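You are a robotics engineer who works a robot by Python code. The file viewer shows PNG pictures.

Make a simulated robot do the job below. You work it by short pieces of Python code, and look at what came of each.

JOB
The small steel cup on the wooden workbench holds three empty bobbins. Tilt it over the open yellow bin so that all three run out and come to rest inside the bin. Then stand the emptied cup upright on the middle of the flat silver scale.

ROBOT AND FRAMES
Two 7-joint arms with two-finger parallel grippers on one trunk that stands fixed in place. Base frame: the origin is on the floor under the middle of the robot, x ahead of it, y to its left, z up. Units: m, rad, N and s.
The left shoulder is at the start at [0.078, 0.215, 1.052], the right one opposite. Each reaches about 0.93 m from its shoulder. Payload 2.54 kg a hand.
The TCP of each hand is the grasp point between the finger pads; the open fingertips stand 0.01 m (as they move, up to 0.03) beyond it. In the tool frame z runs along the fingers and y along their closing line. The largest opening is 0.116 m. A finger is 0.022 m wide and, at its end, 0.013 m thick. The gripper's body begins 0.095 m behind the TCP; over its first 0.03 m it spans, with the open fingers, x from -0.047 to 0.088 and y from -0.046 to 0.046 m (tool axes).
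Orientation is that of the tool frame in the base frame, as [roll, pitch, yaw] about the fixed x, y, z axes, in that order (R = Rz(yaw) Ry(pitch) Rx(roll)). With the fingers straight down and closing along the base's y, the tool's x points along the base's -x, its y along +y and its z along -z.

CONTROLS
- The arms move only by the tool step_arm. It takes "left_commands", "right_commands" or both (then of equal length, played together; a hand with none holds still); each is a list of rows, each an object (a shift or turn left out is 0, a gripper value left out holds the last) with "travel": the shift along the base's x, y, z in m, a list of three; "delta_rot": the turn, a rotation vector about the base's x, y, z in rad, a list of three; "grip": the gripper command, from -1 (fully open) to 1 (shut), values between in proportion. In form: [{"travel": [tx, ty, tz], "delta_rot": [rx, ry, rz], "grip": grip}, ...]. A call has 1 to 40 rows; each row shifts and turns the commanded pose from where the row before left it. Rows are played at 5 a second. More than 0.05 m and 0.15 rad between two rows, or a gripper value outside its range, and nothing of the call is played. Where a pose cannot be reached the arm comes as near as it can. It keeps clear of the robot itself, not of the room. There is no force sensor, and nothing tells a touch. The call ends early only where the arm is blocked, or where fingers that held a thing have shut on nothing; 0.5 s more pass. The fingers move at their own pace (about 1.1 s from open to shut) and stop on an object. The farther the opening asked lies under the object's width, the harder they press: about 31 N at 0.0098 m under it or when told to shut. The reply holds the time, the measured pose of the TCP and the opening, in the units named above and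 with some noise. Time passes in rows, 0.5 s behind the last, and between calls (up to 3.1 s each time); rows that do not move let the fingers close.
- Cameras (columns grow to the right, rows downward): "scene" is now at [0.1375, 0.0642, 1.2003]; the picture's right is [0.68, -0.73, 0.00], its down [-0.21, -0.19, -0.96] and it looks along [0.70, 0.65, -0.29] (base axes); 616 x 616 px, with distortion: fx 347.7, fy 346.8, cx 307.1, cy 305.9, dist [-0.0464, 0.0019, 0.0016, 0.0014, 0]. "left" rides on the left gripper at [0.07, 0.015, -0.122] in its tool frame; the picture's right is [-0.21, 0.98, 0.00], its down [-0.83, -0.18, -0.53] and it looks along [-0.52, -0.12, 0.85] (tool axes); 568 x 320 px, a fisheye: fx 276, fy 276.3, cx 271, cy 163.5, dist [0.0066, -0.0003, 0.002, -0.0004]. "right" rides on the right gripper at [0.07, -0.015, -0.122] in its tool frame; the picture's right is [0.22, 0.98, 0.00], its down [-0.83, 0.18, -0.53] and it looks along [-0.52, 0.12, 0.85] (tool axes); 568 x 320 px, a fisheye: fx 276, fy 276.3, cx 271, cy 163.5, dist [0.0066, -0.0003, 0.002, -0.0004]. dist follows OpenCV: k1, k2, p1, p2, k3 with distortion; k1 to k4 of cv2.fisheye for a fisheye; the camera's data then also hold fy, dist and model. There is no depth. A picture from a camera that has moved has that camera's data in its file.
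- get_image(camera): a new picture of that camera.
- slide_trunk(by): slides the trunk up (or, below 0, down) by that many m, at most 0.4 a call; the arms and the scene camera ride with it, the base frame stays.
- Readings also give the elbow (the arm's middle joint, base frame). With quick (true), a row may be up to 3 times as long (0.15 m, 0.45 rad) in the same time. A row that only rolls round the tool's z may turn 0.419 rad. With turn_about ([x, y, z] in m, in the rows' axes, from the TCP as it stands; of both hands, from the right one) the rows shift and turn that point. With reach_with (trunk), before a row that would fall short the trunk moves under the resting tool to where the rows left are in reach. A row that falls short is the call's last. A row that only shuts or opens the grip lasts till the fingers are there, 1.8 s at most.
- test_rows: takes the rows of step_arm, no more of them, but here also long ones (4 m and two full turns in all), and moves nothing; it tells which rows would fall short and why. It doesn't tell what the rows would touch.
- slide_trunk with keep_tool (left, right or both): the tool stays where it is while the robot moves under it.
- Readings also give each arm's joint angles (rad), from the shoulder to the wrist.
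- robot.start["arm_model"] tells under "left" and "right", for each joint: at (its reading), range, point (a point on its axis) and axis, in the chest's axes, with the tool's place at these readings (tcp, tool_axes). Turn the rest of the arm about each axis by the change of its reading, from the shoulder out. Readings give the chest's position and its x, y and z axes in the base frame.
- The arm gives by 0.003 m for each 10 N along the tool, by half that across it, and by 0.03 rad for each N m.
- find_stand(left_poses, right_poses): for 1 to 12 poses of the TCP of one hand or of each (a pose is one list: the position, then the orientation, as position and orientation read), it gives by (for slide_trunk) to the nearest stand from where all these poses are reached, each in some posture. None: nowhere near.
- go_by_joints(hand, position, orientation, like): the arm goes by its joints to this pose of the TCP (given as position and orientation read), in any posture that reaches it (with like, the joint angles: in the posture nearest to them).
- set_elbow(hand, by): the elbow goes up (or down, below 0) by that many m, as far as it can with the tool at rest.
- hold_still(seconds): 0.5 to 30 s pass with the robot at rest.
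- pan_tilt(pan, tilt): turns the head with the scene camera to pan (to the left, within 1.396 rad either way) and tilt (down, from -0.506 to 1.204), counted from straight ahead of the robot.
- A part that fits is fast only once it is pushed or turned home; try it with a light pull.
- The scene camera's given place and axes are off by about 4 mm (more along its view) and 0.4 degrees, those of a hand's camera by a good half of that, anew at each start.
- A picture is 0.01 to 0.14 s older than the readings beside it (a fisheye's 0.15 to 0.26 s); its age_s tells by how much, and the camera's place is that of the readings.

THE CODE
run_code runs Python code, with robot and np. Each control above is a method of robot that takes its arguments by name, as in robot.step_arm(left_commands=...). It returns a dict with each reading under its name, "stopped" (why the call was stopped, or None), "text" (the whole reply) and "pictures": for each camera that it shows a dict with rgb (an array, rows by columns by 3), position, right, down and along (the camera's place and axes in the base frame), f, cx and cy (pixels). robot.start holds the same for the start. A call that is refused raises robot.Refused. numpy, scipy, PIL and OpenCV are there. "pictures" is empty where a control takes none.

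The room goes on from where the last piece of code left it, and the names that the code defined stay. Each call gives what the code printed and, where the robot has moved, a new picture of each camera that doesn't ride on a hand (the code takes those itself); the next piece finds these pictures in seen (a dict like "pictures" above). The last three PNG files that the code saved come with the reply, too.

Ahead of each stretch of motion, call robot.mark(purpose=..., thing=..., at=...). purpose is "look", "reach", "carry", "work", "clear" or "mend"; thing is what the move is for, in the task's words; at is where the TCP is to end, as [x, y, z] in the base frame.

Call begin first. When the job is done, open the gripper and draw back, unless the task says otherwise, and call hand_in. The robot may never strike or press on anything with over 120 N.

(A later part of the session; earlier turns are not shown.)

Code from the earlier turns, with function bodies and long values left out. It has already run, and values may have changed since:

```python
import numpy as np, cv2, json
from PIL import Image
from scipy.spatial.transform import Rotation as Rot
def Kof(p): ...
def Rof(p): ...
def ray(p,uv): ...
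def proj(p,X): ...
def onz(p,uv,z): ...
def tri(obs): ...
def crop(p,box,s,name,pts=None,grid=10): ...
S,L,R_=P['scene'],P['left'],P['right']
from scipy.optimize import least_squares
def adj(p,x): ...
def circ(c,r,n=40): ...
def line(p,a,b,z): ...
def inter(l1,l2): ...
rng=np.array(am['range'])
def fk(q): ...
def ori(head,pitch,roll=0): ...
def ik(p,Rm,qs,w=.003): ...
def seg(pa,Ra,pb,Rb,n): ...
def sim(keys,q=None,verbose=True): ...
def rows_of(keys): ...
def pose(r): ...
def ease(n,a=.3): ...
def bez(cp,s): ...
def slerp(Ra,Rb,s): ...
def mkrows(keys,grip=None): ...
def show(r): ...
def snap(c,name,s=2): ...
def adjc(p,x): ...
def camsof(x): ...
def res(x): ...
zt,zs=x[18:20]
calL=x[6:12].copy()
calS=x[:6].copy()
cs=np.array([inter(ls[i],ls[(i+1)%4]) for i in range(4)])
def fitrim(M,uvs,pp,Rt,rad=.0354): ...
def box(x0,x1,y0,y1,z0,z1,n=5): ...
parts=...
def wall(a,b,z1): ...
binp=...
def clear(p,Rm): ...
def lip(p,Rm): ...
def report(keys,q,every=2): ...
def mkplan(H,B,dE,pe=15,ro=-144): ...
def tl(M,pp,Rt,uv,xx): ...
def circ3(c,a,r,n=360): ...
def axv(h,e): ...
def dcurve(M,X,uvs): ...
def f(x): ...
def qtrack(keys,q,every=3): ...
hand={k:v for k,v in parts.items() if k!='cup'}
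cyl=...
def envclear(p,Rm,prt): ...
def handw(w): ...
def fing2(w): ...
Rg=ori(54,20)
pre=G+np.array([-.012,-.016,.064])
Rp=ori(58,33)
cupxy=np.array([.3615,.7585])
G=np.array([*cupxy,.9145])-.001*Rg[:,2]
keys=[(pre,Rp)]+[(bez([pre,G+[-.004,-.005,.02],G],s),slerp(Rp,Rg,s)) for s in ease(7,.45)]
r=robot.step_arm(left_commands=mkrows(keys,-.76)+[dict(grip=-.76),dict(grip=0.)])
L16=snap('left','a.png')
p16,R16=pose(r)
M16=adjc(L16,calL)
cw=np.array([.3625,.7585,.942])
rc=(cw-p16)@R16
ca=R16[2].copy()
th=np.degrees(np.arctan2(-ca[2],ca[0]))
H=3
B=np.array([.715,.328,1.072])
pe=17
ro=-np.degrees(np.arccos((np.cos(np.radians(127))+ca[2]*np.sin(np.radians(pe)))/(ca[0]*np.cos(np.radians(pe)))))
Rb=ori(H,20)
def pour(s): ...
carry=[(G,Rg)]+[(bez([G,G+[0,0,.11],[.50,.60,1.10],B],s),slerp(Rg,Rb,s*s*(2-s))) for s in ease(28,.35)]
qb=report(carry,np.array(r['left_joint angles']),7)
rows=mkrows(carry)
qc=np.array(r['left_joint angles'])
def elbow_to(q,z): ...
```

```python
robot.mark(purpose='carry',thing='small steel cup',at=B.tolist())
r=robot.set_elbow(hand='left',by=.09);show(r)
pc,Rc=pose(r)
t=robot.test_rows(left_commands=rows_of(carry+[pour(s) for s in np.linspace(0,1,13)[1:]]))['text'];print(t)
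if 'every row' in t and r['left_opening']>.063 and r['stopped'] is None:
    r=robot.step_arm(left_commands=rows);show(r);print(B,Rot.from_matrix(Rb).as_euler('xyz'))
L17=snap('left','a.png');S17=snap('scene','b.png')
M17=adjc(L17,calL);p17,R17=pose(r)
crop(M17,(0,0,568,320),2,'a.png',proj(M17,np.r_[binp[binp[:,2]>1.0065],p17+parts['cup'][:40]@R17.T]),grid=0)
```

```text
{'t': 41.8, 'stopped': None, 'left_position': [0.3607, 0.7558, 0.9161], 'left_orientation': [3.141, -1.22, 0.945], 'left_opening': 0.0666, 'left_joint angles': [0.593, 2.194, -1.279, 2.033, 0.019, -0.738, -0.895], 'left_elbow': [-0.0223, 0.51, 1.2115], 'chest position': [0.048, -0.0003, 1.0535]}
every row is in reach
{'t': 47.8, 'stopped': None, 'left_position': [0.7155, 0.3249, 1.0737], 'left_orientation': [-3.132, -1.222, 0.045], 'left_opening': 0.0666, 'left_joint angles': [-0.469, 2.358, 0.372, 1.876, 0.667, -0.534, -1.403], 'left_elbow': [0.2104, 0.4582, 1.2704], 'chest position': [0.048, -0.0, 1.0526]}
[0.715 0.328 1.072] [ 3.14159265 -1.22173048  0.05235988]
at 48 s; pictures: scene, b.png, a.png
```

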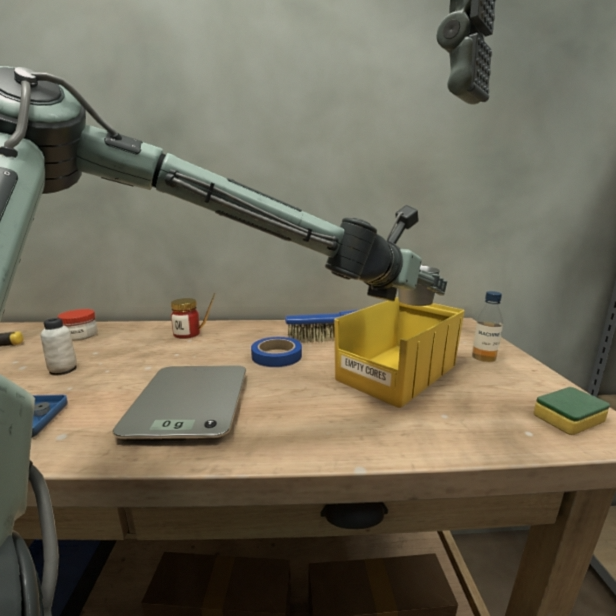

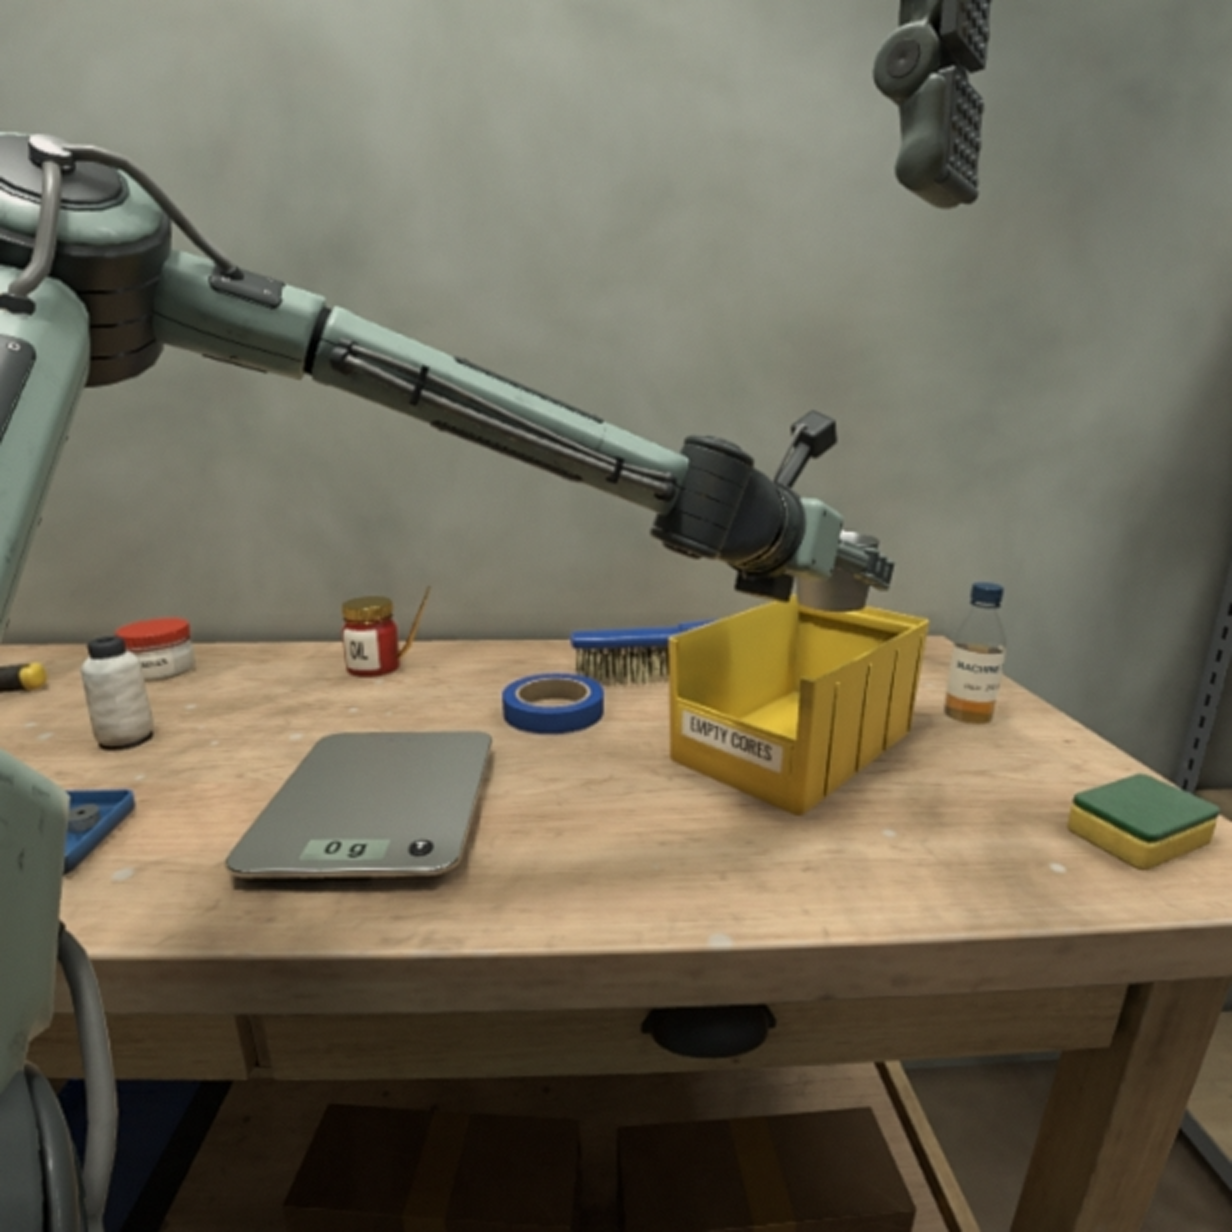

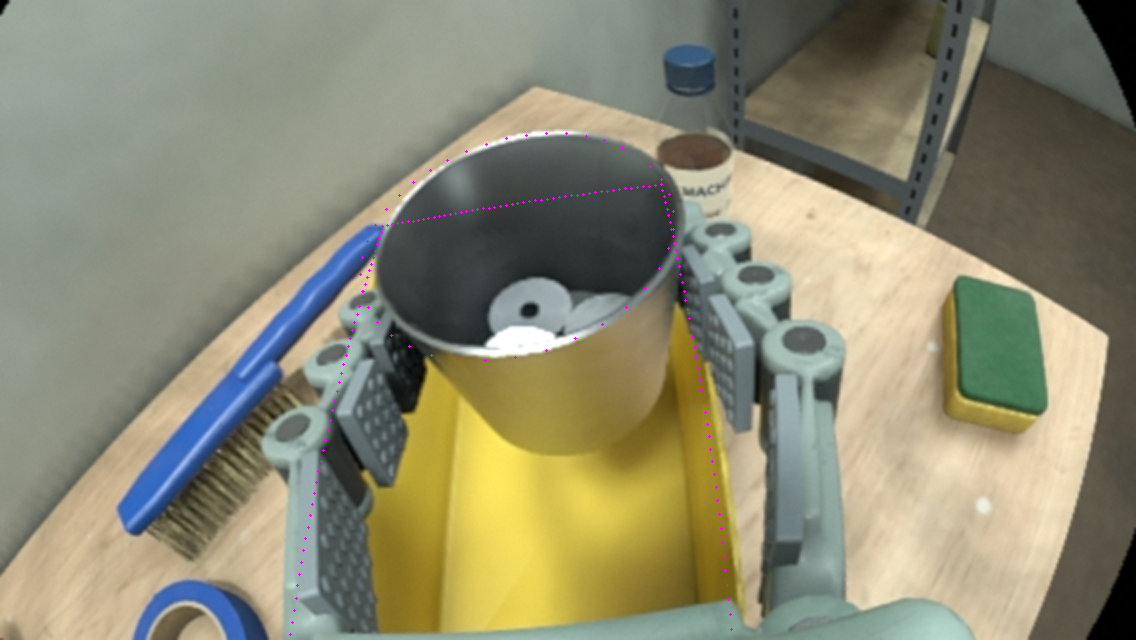

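```python
v=np.r_[.04,.09,[.13]*9,.115,.095,.075,[.055]*13,.045,.03,.015];ss=np.r_[0,np.cumsum(v)/v.sum()]
keys=[pour(s) for s in ss]
qtrack(keys,np.array(r['left_joint angles']),10)
rows=mkrows(keys)+[{'grip':0.}]*2;t=robot.test_rows(left_commands=rows)['text'];print(t)
if 'every row' in t:
    robot.mark(purpose='work',thing='small steel cup over the yellow bin',at=keys[-1][0].tolist())
    r=robot.step_arm(left_commands=rows);show(r);print(keys[-1][0])
    L18=snap('left','a.png');S18=robot.get_image(camera='scene')['pictures']['scene'];crop(S18,(300,220,510,420),5,'b.png',grid=0)
    R18=robot.get_image(camera='right')['pictures']['right'];crop(R18,(280,170,440,320),6,'c.png',grid=0)
```

```text
0 [0.715 0.328 1.072] [-0.47  2.35  0.37  1.88  0.66 -0.53 -1.41] elb [0.21 0.46 1.27] dq0.01 e0.000
10 [0.715 0.335 1.055] [-0.75  2.08  0.76  1.89  0.65 -0.7  -0.5 ] elb [0.21 0.51 1.18] dq0.11 e0.000
20 [0.715 0.347 1.045] [-0.93  1.99  0.97  1.9   0.61 -0.73  0.18] elb [0.21 0.53 1.14] dq0.05 e0.000
30 [0.715 0.358 1.038] [-1.03  1.94  1.08  1.89  0.58 -0.73  0.62] elb [0.21 0.53 1.12] dq0.01 e0.000
30 rows; max 0.003 0.134
every row is in reach
{'t': 54.2, 'stopped': None, 'left_position': [0.7161, 0.3571, 1.039], 'left_orientation': [2.025, 0.848, 1.974], 'left_opening': 0.0666, 'left_joint angles': [-0.843, 2.002, 0.838, 1.888, 0.557, -0.677, 0.747], 'left_elbow': [0.207, 0.5258, 1.1457], 'chest position': [0.0475, -0.0008, 1.0515]}
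[0.715 0.358 1.038]
at 54 s; pictures: scene, a.png, b.png, c.png
```

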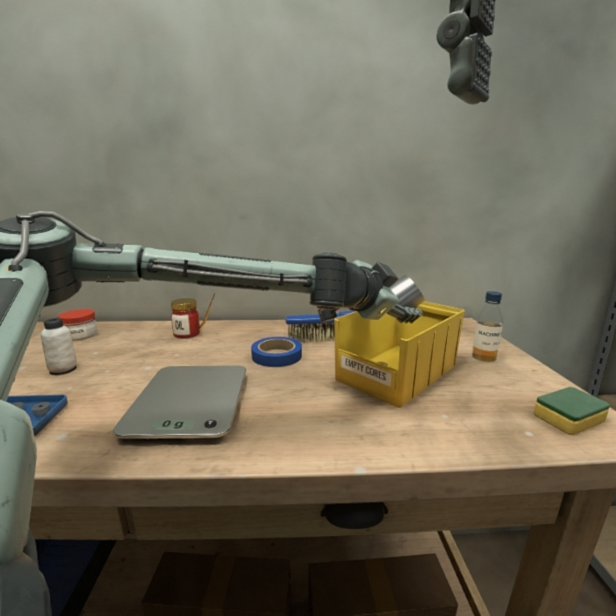

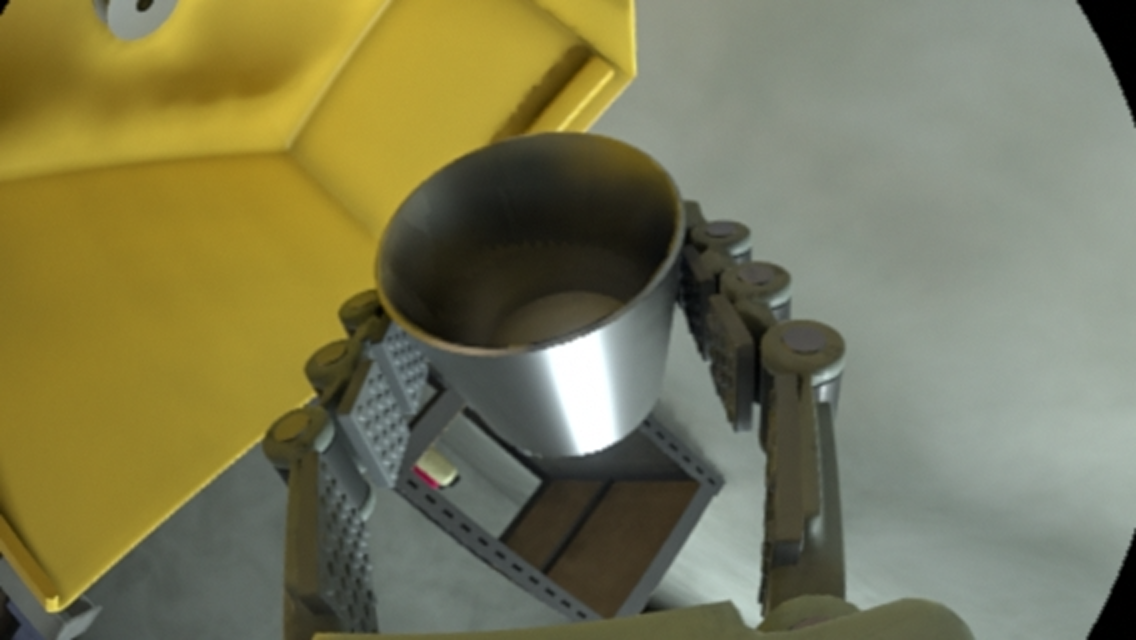

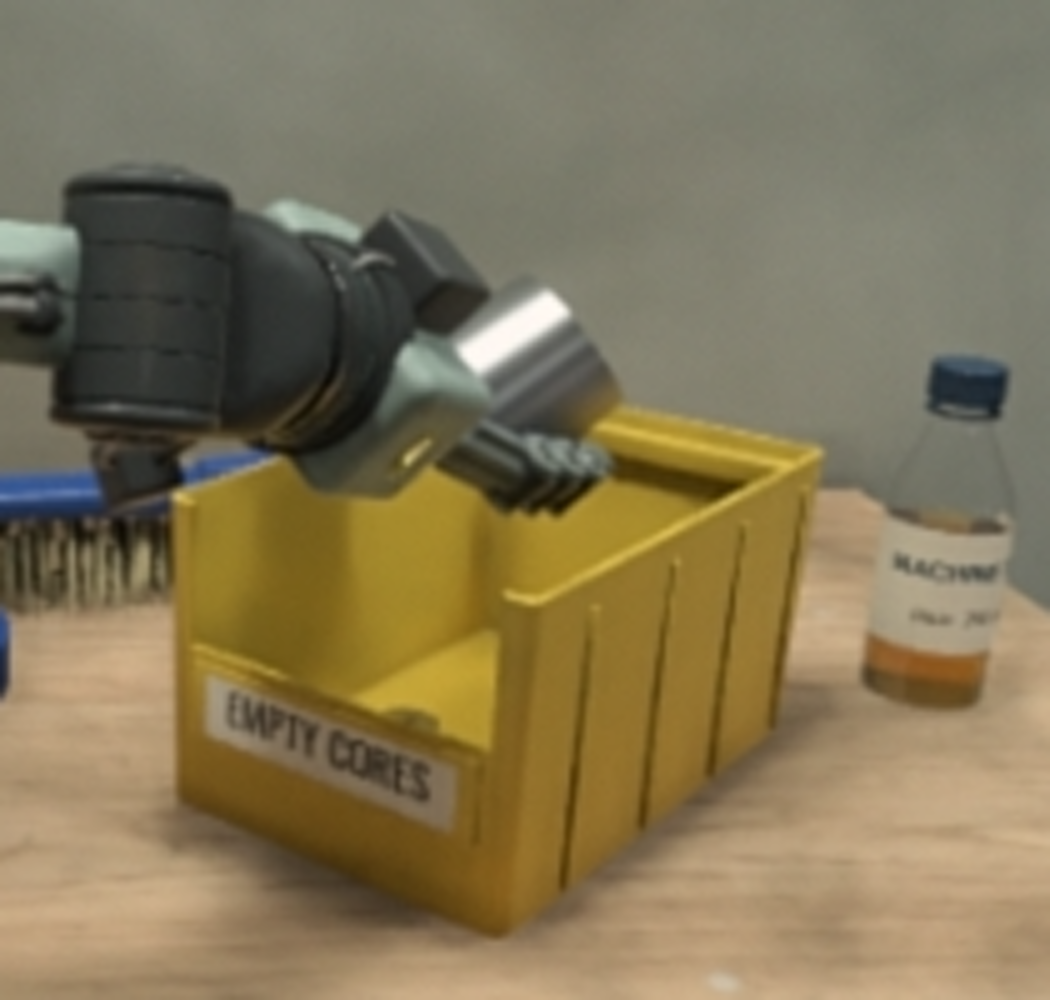

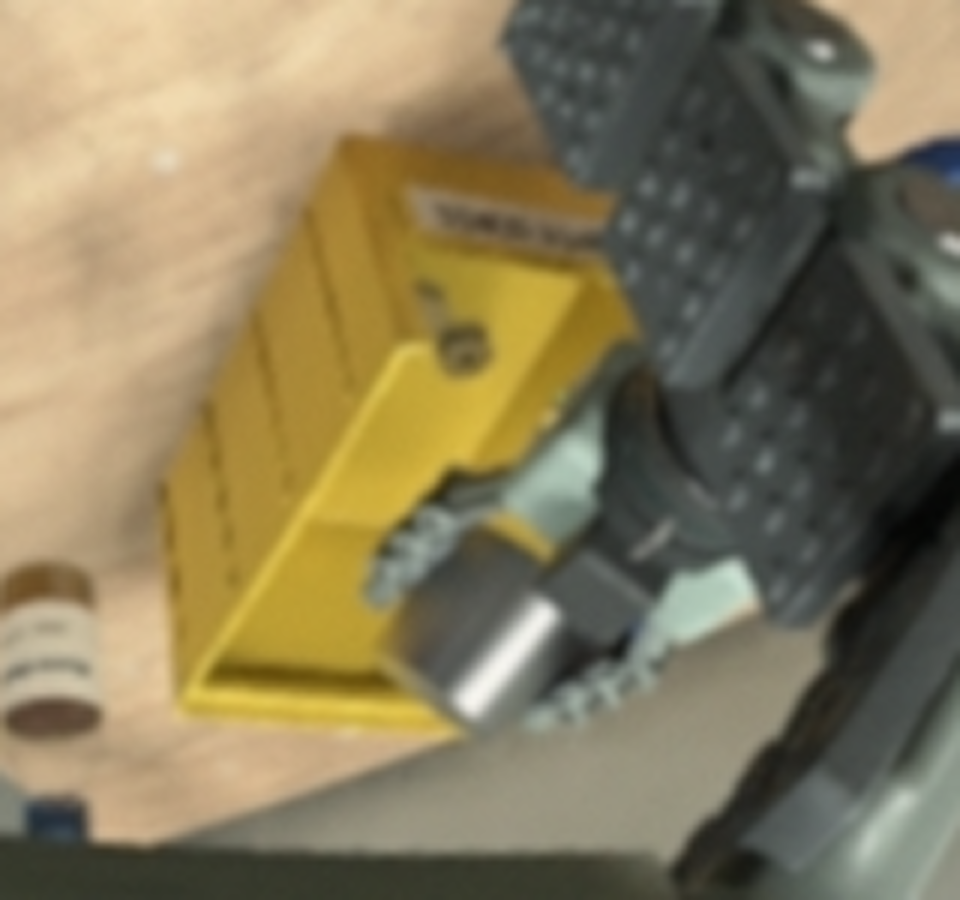

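```python
def back(u):
    p,Rm=pour(1-u);return p+np.array([-.035*u*u,.045*u**2,.02*u]),Rm
keys=[back(u) for u in np.r_[0,ease(20,.2)]]
print(min((clear(*k) for k in keys),key=lambda a:a[1]))
qtrack(keys,np.array(r['left_joint angles']),10)
rows=mkrows(keys);t=robot.test_rows(left_commands=rows)['text'];print(t)
SC=np.array([.3855,.5524])
if 'every row' in t:
    robot.mark(purpose='carry',thing='emptied steel cup',at=[.383,.552,.934])
    r=robot.step_arm(left_commands=rows);show(r);W,RW=keys[-1];print(W)
    L19=snap('left','a.png')
    R19=robot.get_image(camera='right')['pictures']['right'];crop(R19,(280,170,440,320),6,'c.png',grid=0)
```

```text
('cam', np.float64(0.019))
0 [0.715 0.358 1.038] [-0.84  2.    0.84  1.89  0.55 -0.68  0.74] elb [0.21 0.53 1.15] dq0.00 e0.000
10 [0.706 0.347 1.065] [-0.48  2.23  0.39  1.91  0.59 -0.56 -0.22] elb [0.2  0.49 1.24] dq0.10 e0.000
20 [0.68  0.373 1.092] [-0.23  2.55 -0.03  1.93  0.28 -0.29 -0.84] elb [0.16 0.41 1.33] dq0.01 e0.000
20 rows; max 0.006 0.144
every row is in reach
{'t': 58.7, 'stopped': None, 'left_position': [0.6797, 0.3724, 1.0956], 'left_orientation': [3.127, -1.224, 0.066], 'left_opening': 0.0666, 'left_joint angles': [-0.229, 2.363, 0.122, 1.929, 0.684, -0.386, -1.396], 'left_elbow': [0.1531, 0.4569, 1.2913], 'chest position': [0.0474, -0.0009, 1.0512]}
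[0.68  0.373 1.092]
at 59 s; pictures: scene, a.png, c.png
```

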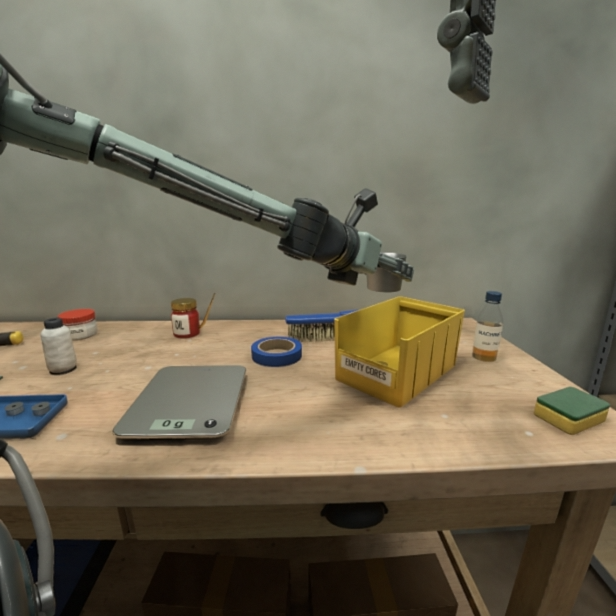

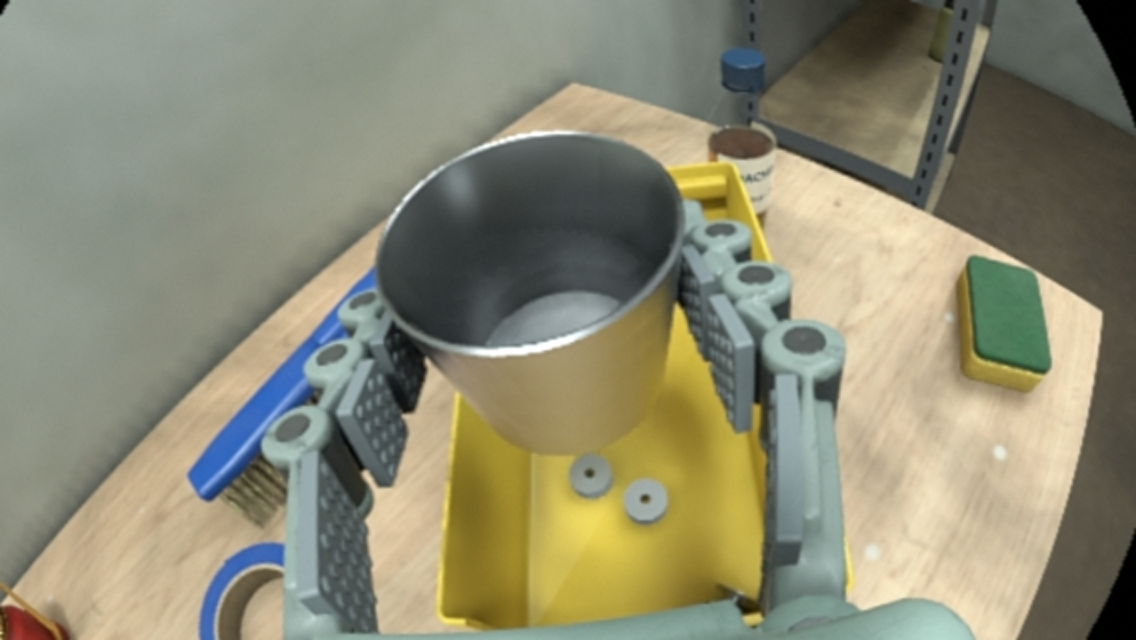

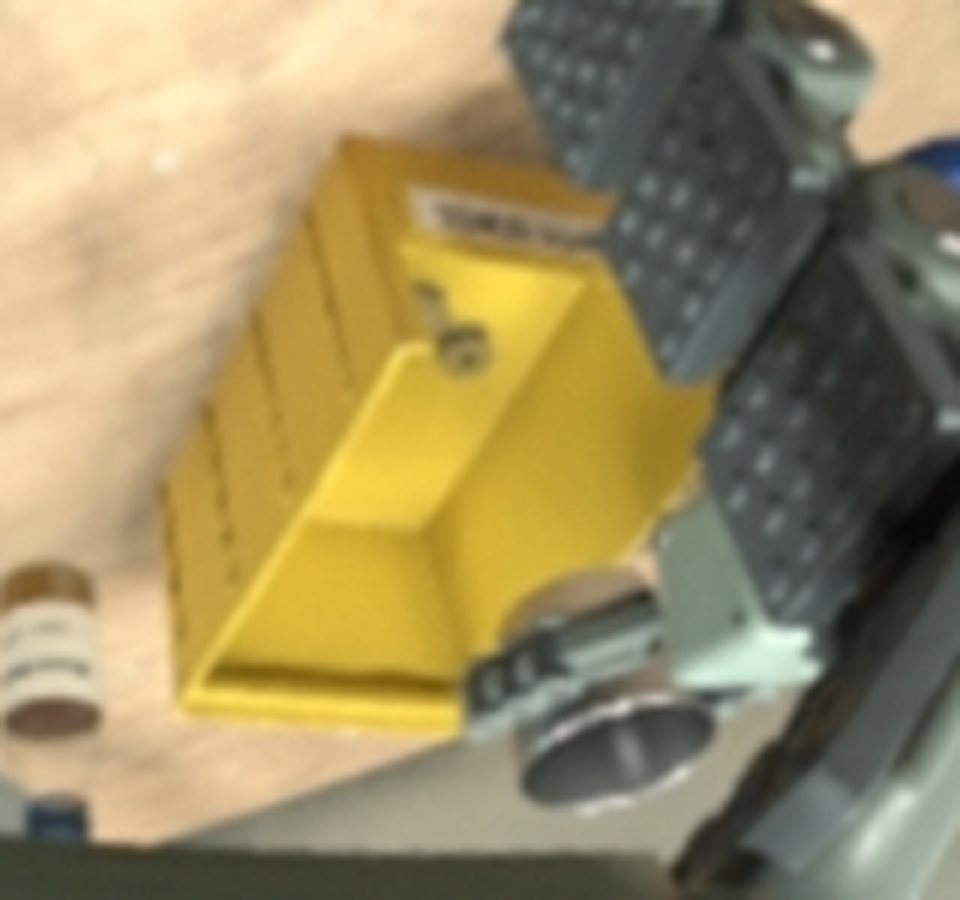

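```python
ims=[robot.get_image(camera='left')['pictures']['left'] for _ in range(4)]
Lm=dict(ims[0]);Lm['rgb']=np.mean([i['rgb'] for i in ims],0).astype(np.uint8)
crop(Lm,(335,270,405,320),16,'a.png')
M19=adjc(ims[0],calL)
print([onz(M19,uv,.897).round(3) for uv in [(295,236),(322.5,249),(368,301)]])
cb=rc-ca*(.942-zt)
Rs=ori(12,th);T=np.array([*SC,zs])-Rs@cb;Th=T+[0,0,.012];print(T)
keys=[(W,RW)]+[(bez([W,[.53,.46,1.09],Th+[0,0,.09],Th],s),slerp(RW,Rs,s)) for s in ease(20,.35)]
print(min((clear(*k) for k in keys),key=lambda a:a[1]),envclear(T,Rs,hand))
qtrack(keys+[(T,Rs),(T+[-.02,0,.05],Rs),(T+[-.05,0,.13],ori(10,30))],np.array(r['left_joint angles']),4)
rows=mkrows(keys);print(robot.test_rows(left_commands=rows+[dict(travel=[0,0,-.012]),dict(travel=[-.02,0,.05]),dict(travel=[-.03,0,.08])])['text'])
```

```text
[array([0.716, 0.381, 0.897]), array([0.696, 0.35 , 0.897]), array([0.63 , 0.308, 0.897])]
[0.38207311 0.55158291 0.9341885 ]
('cup', np.float64(0.041)) (np.float64(0.015), 'f1', 'scale')
0 [0.68  0.373 1.092] [-0.24  2.35  0.13  1.93  0.67 -0.39 -1.4 ] elb [0.16 0.46 1.29] dq0.02 e0.000
4 [0.63  0.402 1.089] [-0.02  2.29 -0.07  2.05  0.65 -0.38 -1.44] elb [0.1  0.48 1.28] dq0.10 e0.000
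8 [0.523 0.466 1.07 ] [ 0.5   2.31 -0.6   2.25  0.54 -0.27 -1.48] elb [-0.02  0.48  1.26] dq0.14 e0.000
12 [0.434 0.519 1.03 ] [ 0.87  2.41 -1.08  2.33  0.38 -0.13 -1.54] elb [-0.11  0.46  1.22] dq0.10 e0.000
16 [0.387 0.548 0.975] [ 1.11  2.43 -1.41  2.34  0.24 -0.1  -1.63] elb [-0.15  0.46  1.17] dq0.07 e0.000
20 [0.382 0.552 0.946] [ 1.22  2.41 -1.55  2.34  0.18 -0.14 -1.67] elb [-0.15  0.46  1.14] dq0.01 e0.000
23 [0.332 0.552 1.064] [ 1.29  2.57 -1.08  2.25 -1.09  0.62 -0.11] elb [-0.19  0.42  1.14] dq1.50 e0.000
20 rows; max 0.033 0.011
left hand would fall short: row 23 (row 23: joint 7 at its end (1 is at the shoulder); short by 0.039 m and 0.0 rad; another posture of the arm reaches the last pose; with reach_with the robot looks for a place from which the rows are in reach)
at 59 s; pictures: scene, a.png
```

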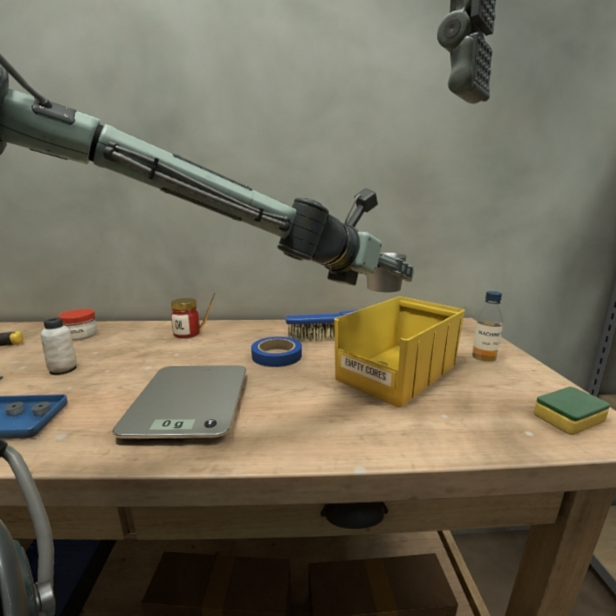

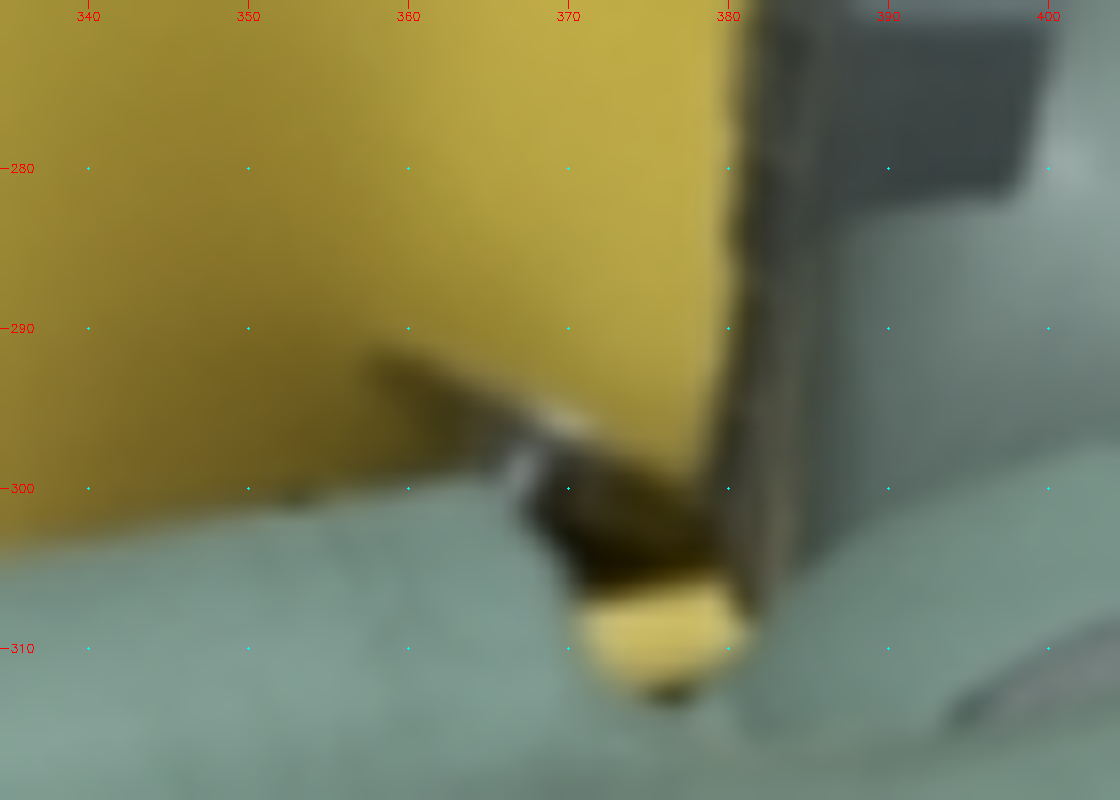

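```python
Rs=ori(31,th);T=np.array([*SC,zs])-Rs@cb;Th=T+[0,0,.012];print(T)
keys=[(W,RW)]+[(bez([W,[.53,.46,1.09],Th+[0,0,.09],Th],s),slerp(RW,Rs,s)) for s in ease(20,.35)]
print(min((clear(*k) for k in keys),key=lambda a:a[1]),envclear(T,Rs,hand))
E=T+[-.025,0,.135];RE=ori(31,42)
qtrack(keys+[(T,Rs)]+seg(T,Rs,E,RE,7),np.array(r['left_joint angles']),4)
rows=mkrows(keys);t=robot.test_rows(left_commands=rows_of(keys+[(T,Rs),(E,RE)]))['text'];print(t)
if 'every row' in t:
    robot.mark(purpose='carry',thing='emptied steel cup',at=T.tolist())
    r=robot.step_arm(left_commands=rows);show(r);print(Th)
    L20=snap('left','a.png');M20=adjc(L20,calL);p20,R20=pose(r)
    edge=np.vstack([[[*(cs[i]+(cs[i-1]-cs[i])*s),zs] for s in np.linspace(0,1,30)] for i in range(4)])
    crop(M20,(0,0,568,320),2,'a.png',proj(M20,np.r_[edge,p20+parts['cup']@R20.T]),grid=0)
    S20=robot.get_image(camera='scene')['pictures']['scene'];S20c=adjc(S20,calS)
    crop(S20c,(90,300,270,460),6,'b.png',proj(S20c,np.r_[edge,circ([*SC,zs],.0295),p20+parts['cup']@R20.T]),grid=0)
    print('cup foot',p20+R20@cb,R20@ca)
```

```text
[0.38252583 0.55051174 0.9341885 ]
('cup', np.float64(0.041)) (np.float64(0.015), 'f1', 'scale')
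0 [0.68  0.373 1.092] [-0.24  2.35  0.13  1.93  0.67 -0.39 -1.4 ] elb [0.16 0.46 1.29] dq0.02 e0.000
4 [0.63  0.402 1.089] [-0.03  2.3  -0.04  2.06  0.66 -0.44 -1.42] elb [0.1  0.48 1.28] dq0.09 e0.000
8 [0.523 0.465 1.07 ] [ 0.44  2.32 -0.52  2.29  0.56 -0.45 -1.4 ] elb [-0.    0.48  1.27] dq0.13 e0.000
12 [0.435 0.519 1.03 ] [ 0.78  2.4  -0.96  2.43  0.37 -0.46 -1.36] elb [-0.09  0.46  1.24] dq0.10 e0.000
16 [0.388 0.547 0.975] [ 0.97  2.38 -1.29  2.5   0.14 -0.59 -1.32] elb [-0.12  0.47  1.19] dq0.07 e0.000
20 [0.383 0.551 0.946] [ 1.01  2.32 -1.41  2.51  0.04 -0.71 -1.28] elb [-0.11  0.48  1.17] dq0.01 e0.000
24 [0.372 0.551 0.992] [ 0.7   2.57 -1.04  2.47  0.52 -0.44 -1.37] elb [-0.1   0.42  1.28] dq0.18 e0.000
28 [0.358 0.551 1.069] [ 0.87  2.55 -0.74  2.27  1.73 -0.76 -2.43] elb [-0.13  0.42  1.25] dq0.17 e0.000
20 rows; max 0.033 0.033
left hand would fall short: row 19 (row 19: joint 4 at its end (1 is at the shoulder); short by 0.006 m and 0.017 rad; another posture of the arm reaches the last pose; with reach_with the robot looks for a place from which the rows are in reach)
at 59 s; pictures: scene
```

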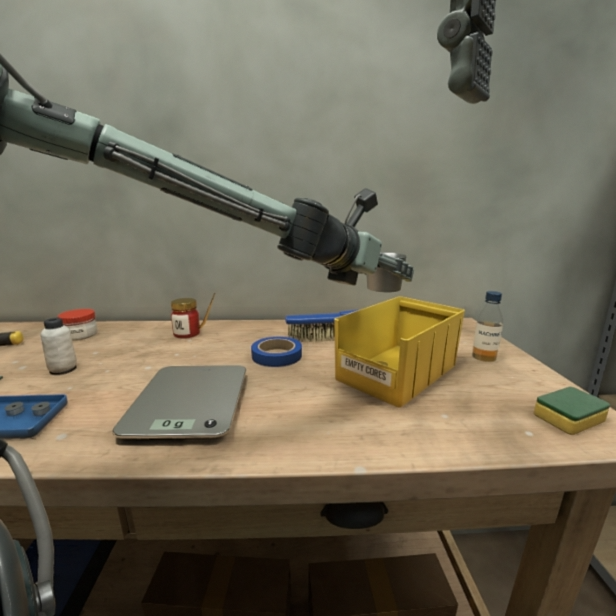

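```python
for hs in (21,19,17):
    Rs=ori(hs,th);T=np.array([*SC,zs])-Rs@cb;Th=T+[0,0,.012]
    keys=[(W,RW)]+[(bez([W,[.53,.46,1.09],Th+[0,0,.09],Th],s),slerp(RW,Rs,s)) for s in ease(20,.35)]
    E=T+[-.005,0,.15];RE=ori(32,32)
    t=robot.test_rows(left_commands=rows_of(keys+[(T-[0,0,.003],Rs)]+seg(T,Rs,E,RE,8)))['text'];print(hs,t)
    if 'every row' in t: break
qtrack(keys+[(T,Rs)]+seg(T,Rs,E,RE,7),np.array(r['left_joint angles']),4)
rows=mkrows(keys)
if 'every row' in t:
    robot.mark(purpose='carry',thing='emptied steel cup',at=T.tolist())
    r=robot.step_arm(left_commands=rows);show(r);print(Th)
    L20=snap('left','a.png');M20=adjc(L20,calL);p20,R20=pose(r)
    edge=np.vstack([[[*(cs[i]+(cs[i-1]-cs[i])*s),zs] for s in np.linspace(0,1,30)] for i in range(4)])
    crop(M20,(0,0,568,320),2,'a.png',proj(M20,np.r_[edge,p20+parts['cup']@R20.T]),grid=0)
    S20=robot.get_image(camera='scene')['pictures']['scene'];S20c=adjc(S20,calS)
    crop(S20c,(90,300,270,460),6,'b.png',proj(S20c,np.r_[edge,circ([*SC,zs],.0295),p20+parts['cup']@R20.T]),grid=0)
    print('cup foot',p20+R20@cb,R20@ca)
```

```text
21 every row is in reach
0 [0.68  0.373 1.092] [-0.24  2.35  0.13  1.93  0.67 -0.39 -1.4 ] elb [0.16 0.46 1.29] dq0.02 e0.000
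4 [0.63  0.402 1.089] [-0.02  2.29 -0.06  2.06  0.65 -0.41 -1.43] elb [0.1  0.48 1.28] dq0.09 e0.000
8 [0.523 0.466 1.07 ] [ 0.47  2.31 -0.57  2.27  0.55 -0.36 -1.44] elb [-0.01  0.48  1.26] dq0.13 e0.000
12 [0.435 0.519 1.03 ] [ 0.84  2.4  -1.03  2.38  0.36 -0.29 -1.46] elb [-0.1   0.46  1.23] dq0.10 e0.000
16 [0.388 0.548 0.975] [ 1.09  2.42 -1.38  2.42  0.17 -0.33 -1.49] elb [-0.14  0.46  1.17] dq0.07 e0.000
20 [0.382 0.551 0.946] [ 1.18  2.38 -1.52  2.43  0.08 -0.4  -1.49] elb [-0.14  0.47  1.14] dq0.01 e0.000
24 [0.38  0.551 0.998] [ 0.85  2.51 -1.13  2.45  0.43 -0.39 -1.46] elb [-0.12  0.44  1.24] dq0.14 e0.000
28 [0.377 0.551 1.084] [ 0.86  2.57 -0.76  2.34  1.43 -0.62 -2.14] elb [-0.13  0.42  1.25] dq0.17 e0.000
20 rows; max 0.033 0.021
{'t': 63.1, 'stopped': None, 'left_position': [0.3827, 0.5504, 0.9479], 'left_orientation': [3.137, -1.215, 0.368], 'left_opening': 0.0666, 'left_joint angles': [1.183, 2.382, -1.504, 2.435, 0.133, -0.396, -1.527], 'left_elbow': [-0.145, 0.4714, 1.1419], 'chest position': [0.0474, -0.0007, 1.0514]}
[0.38224312 0.55105689 0.9461885 ]
cup foot [0.38581724 0.55161944 0.91291685] [0.00417312 0.00308222 0.99998654]
at 63 s; pictures: scene, a.png, b.png
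```

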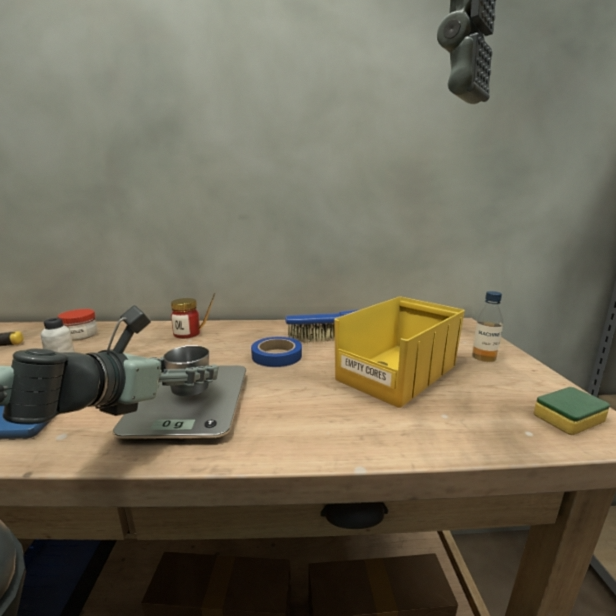

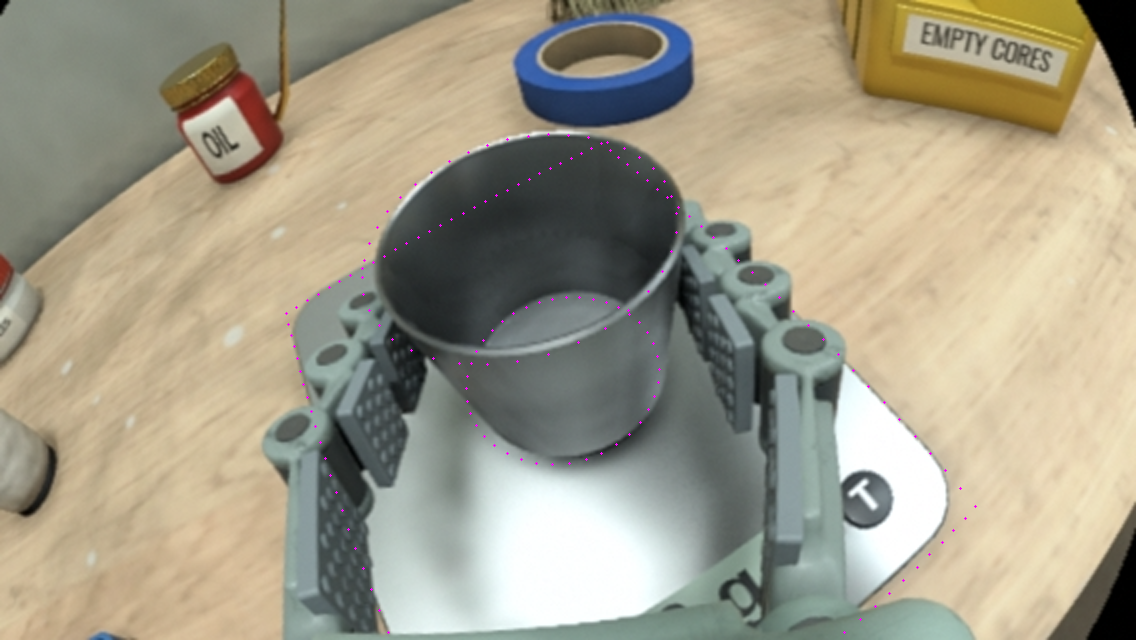

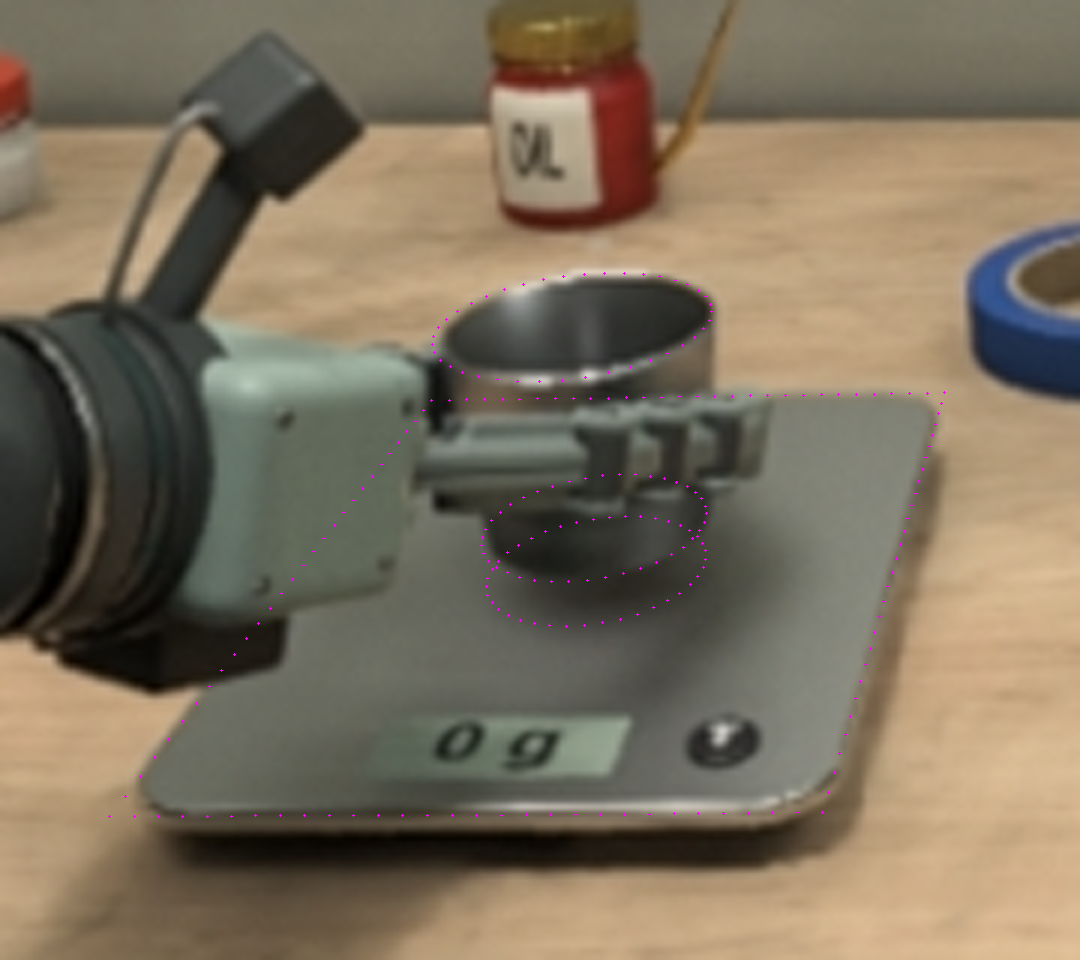

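```python
robot.mark(purpose='carry',thing='emptied steel cup',at=T.tolist())
r=robot.step_arm(left_commands=[dict(travel=[0,0,-d]) for d in (.005,.005,.0025,.001)]);show(r)
Sa=robot.get_image(camera='scene')['pictures']['scene'];crop(Sa,(90,320,270,460),4,'a.png',grid=0)
E=T+[-.02,.005,.16];RE=ori(30,36)
keys=[(T,Rs)]+[(bez([T,T+[0,0,.07],E],s),slerp(Rs,RE,s)) for s in ease(12,.35)]
rows=mkrows(keys);t=robot.test_rows(left_commands=rows)['text'];print(t)
if 'every row' in t and r['stopped'] is None:
    robot.mark(purpose='clear',thing='emptied steel cup',at=E.tolist())
    r=robot.step_arm(left_commands=[dict(grip=-.9)]+rows);show(r)
    L21=snap('left','b.png');S21=snap('scene','c.png')
```

```text
{'t': 64.2, 'stopped': None, 'left_position': [0.3825, 0.5505, 0.9345], 'left_orientation': [3.137, -1.215, 0.368], 'left_opening': 0.0666, 'left_joint angles': [1.225, 2.363, -1.569, 2.433, 0.08, -0.414, -1.522], 'left_elbow': [-0.1461, 0.4743, 1.1281], 'chest position': [0.0475, -0.0007, 1.0514]}
12 rows; max 0.019 0.035
every row is in reach
{'t': 68.1, 'stopped': None, 'left_position': [0.3611, 0.5545, 1.0967], 'left_orientation': [-3.135, -0.942, 0.518], 'left_opening': 0.1105, 'left_joint angles': [1.016, 2.484, -0.735, 2.274, 1.625, -0.829, -2.412], 'left_elbow': [-0.1424, 0.4383, 1.2045], 'chest position': [0.0472, -0.0008, 1.052]}
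at 68 s; pictures: scene, a.png, b.png, c.png
```

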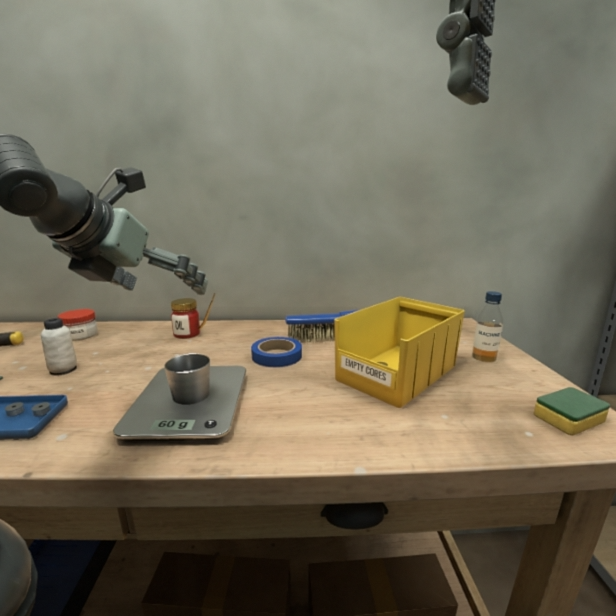

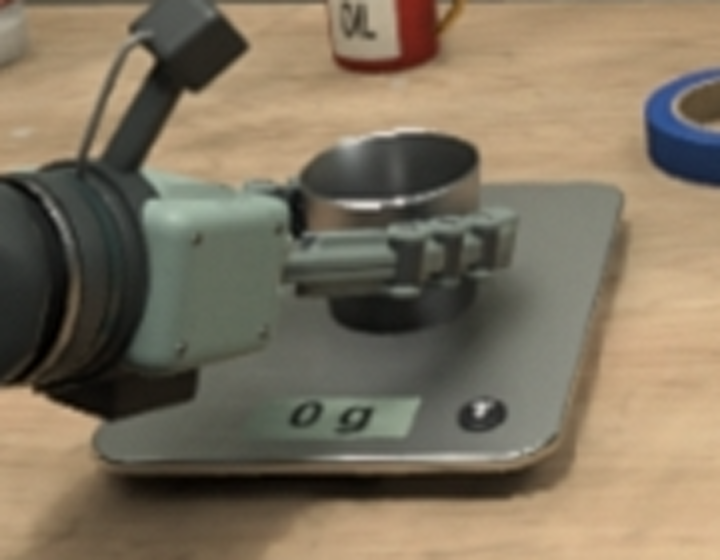

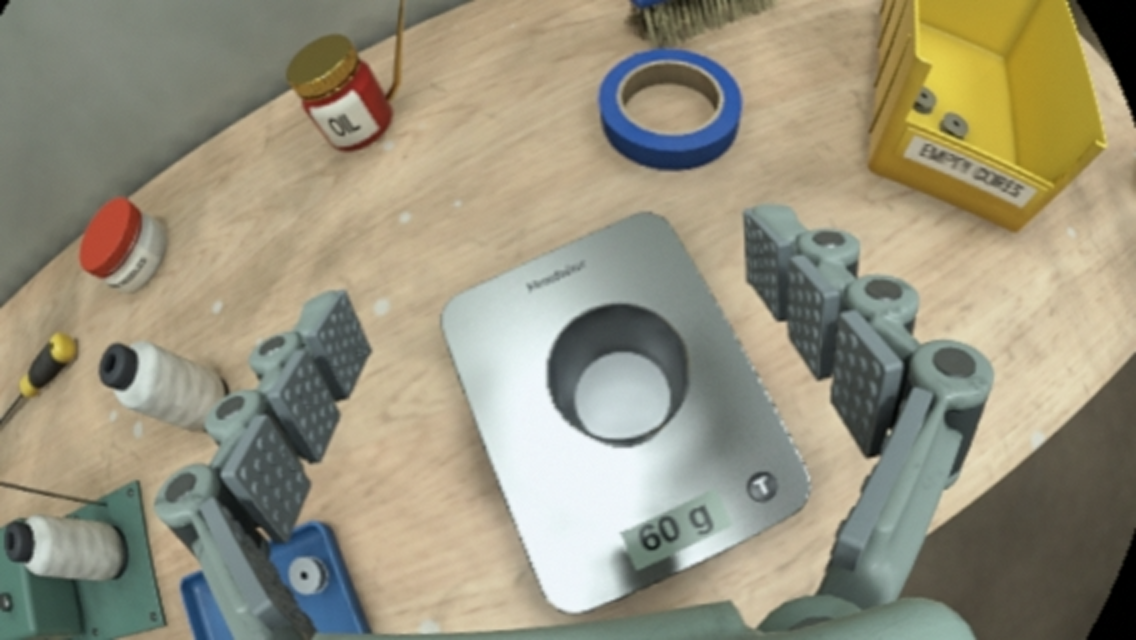

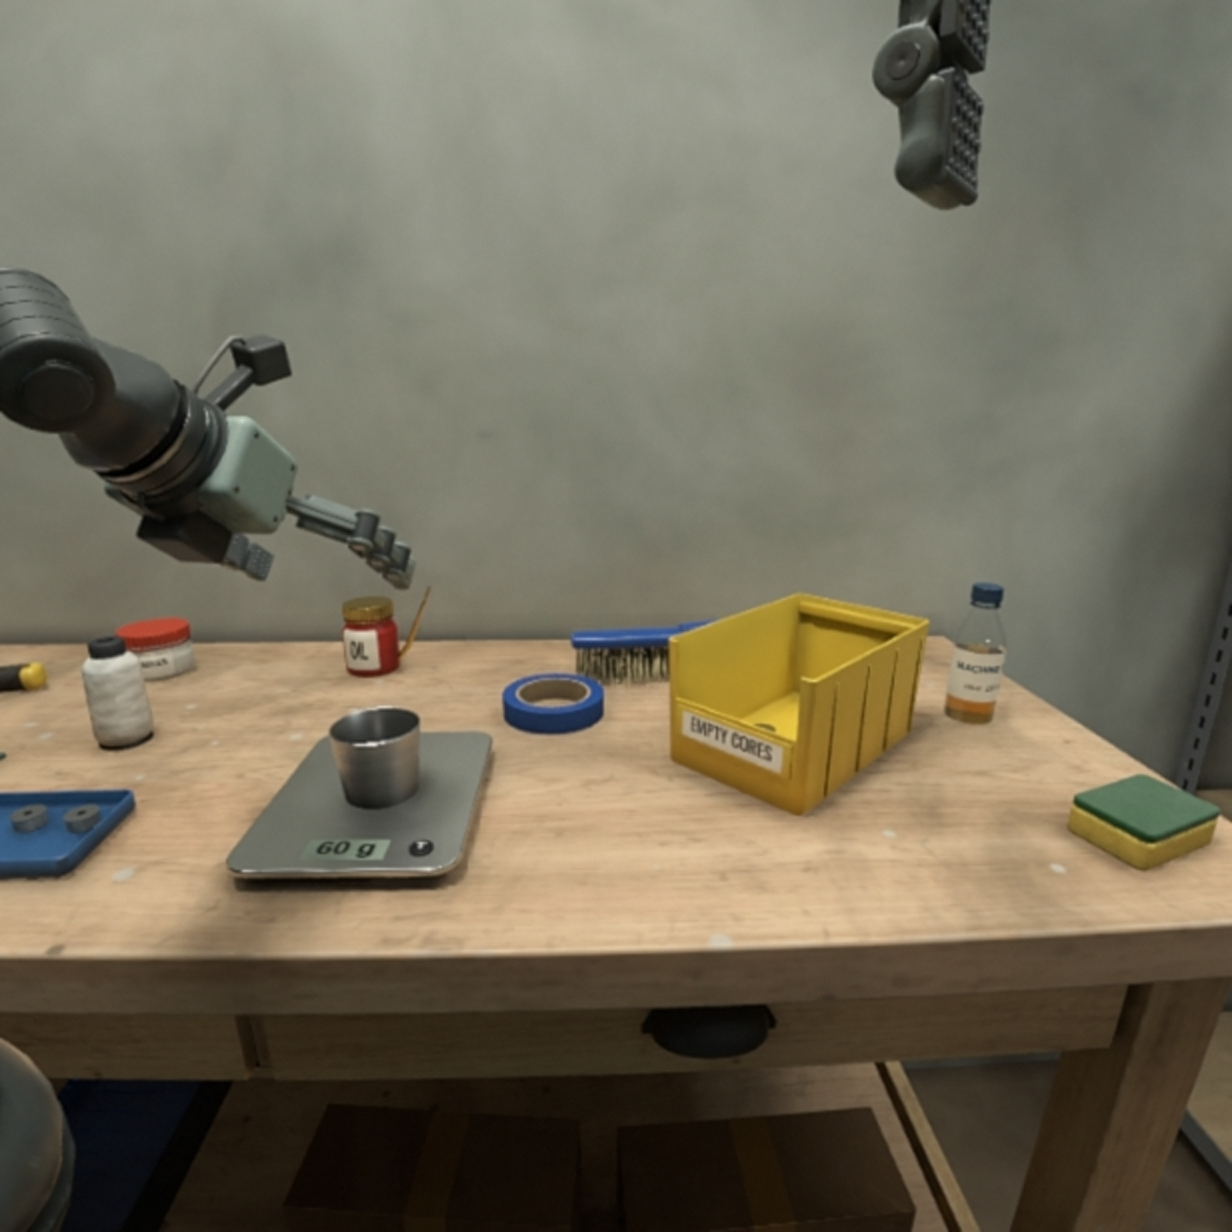

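```python
M21=adjc(L21,calL)
ls=[line(M21,(221,168),(271,296),zs),line(M21,(294,304),(397,258),zs),line(M21,(402,235),(334,112),zs),line(M21,(317,106),(228,147),zs)]
cc=np.array([inter(ls[i],ls[(i+1)%4]) for i in range(4)]).mean(0)
cu=onz(M21,(308.5,186.5),zs+.0605);print(cc,cu,np.linalg.norm(cc-cu[:2]))
d=np.abs(cv2.GaussianBlur(S21['rgb'],(3,3),0).astype(int)-cv2.GaussianBlur(S['rgb'],(3,3),0))
Image.fromarray(cv2.resize(np.clip(d*3,0,255).astype(np.uint8)[260:],None,fx=2,fy=2)).save('a.png')
```

```text
[0.38640759 0.55532789] [0.38622728 0.54952563 0.95972261] 0.005805062888621464
at 68 s; pictures: a.png
```

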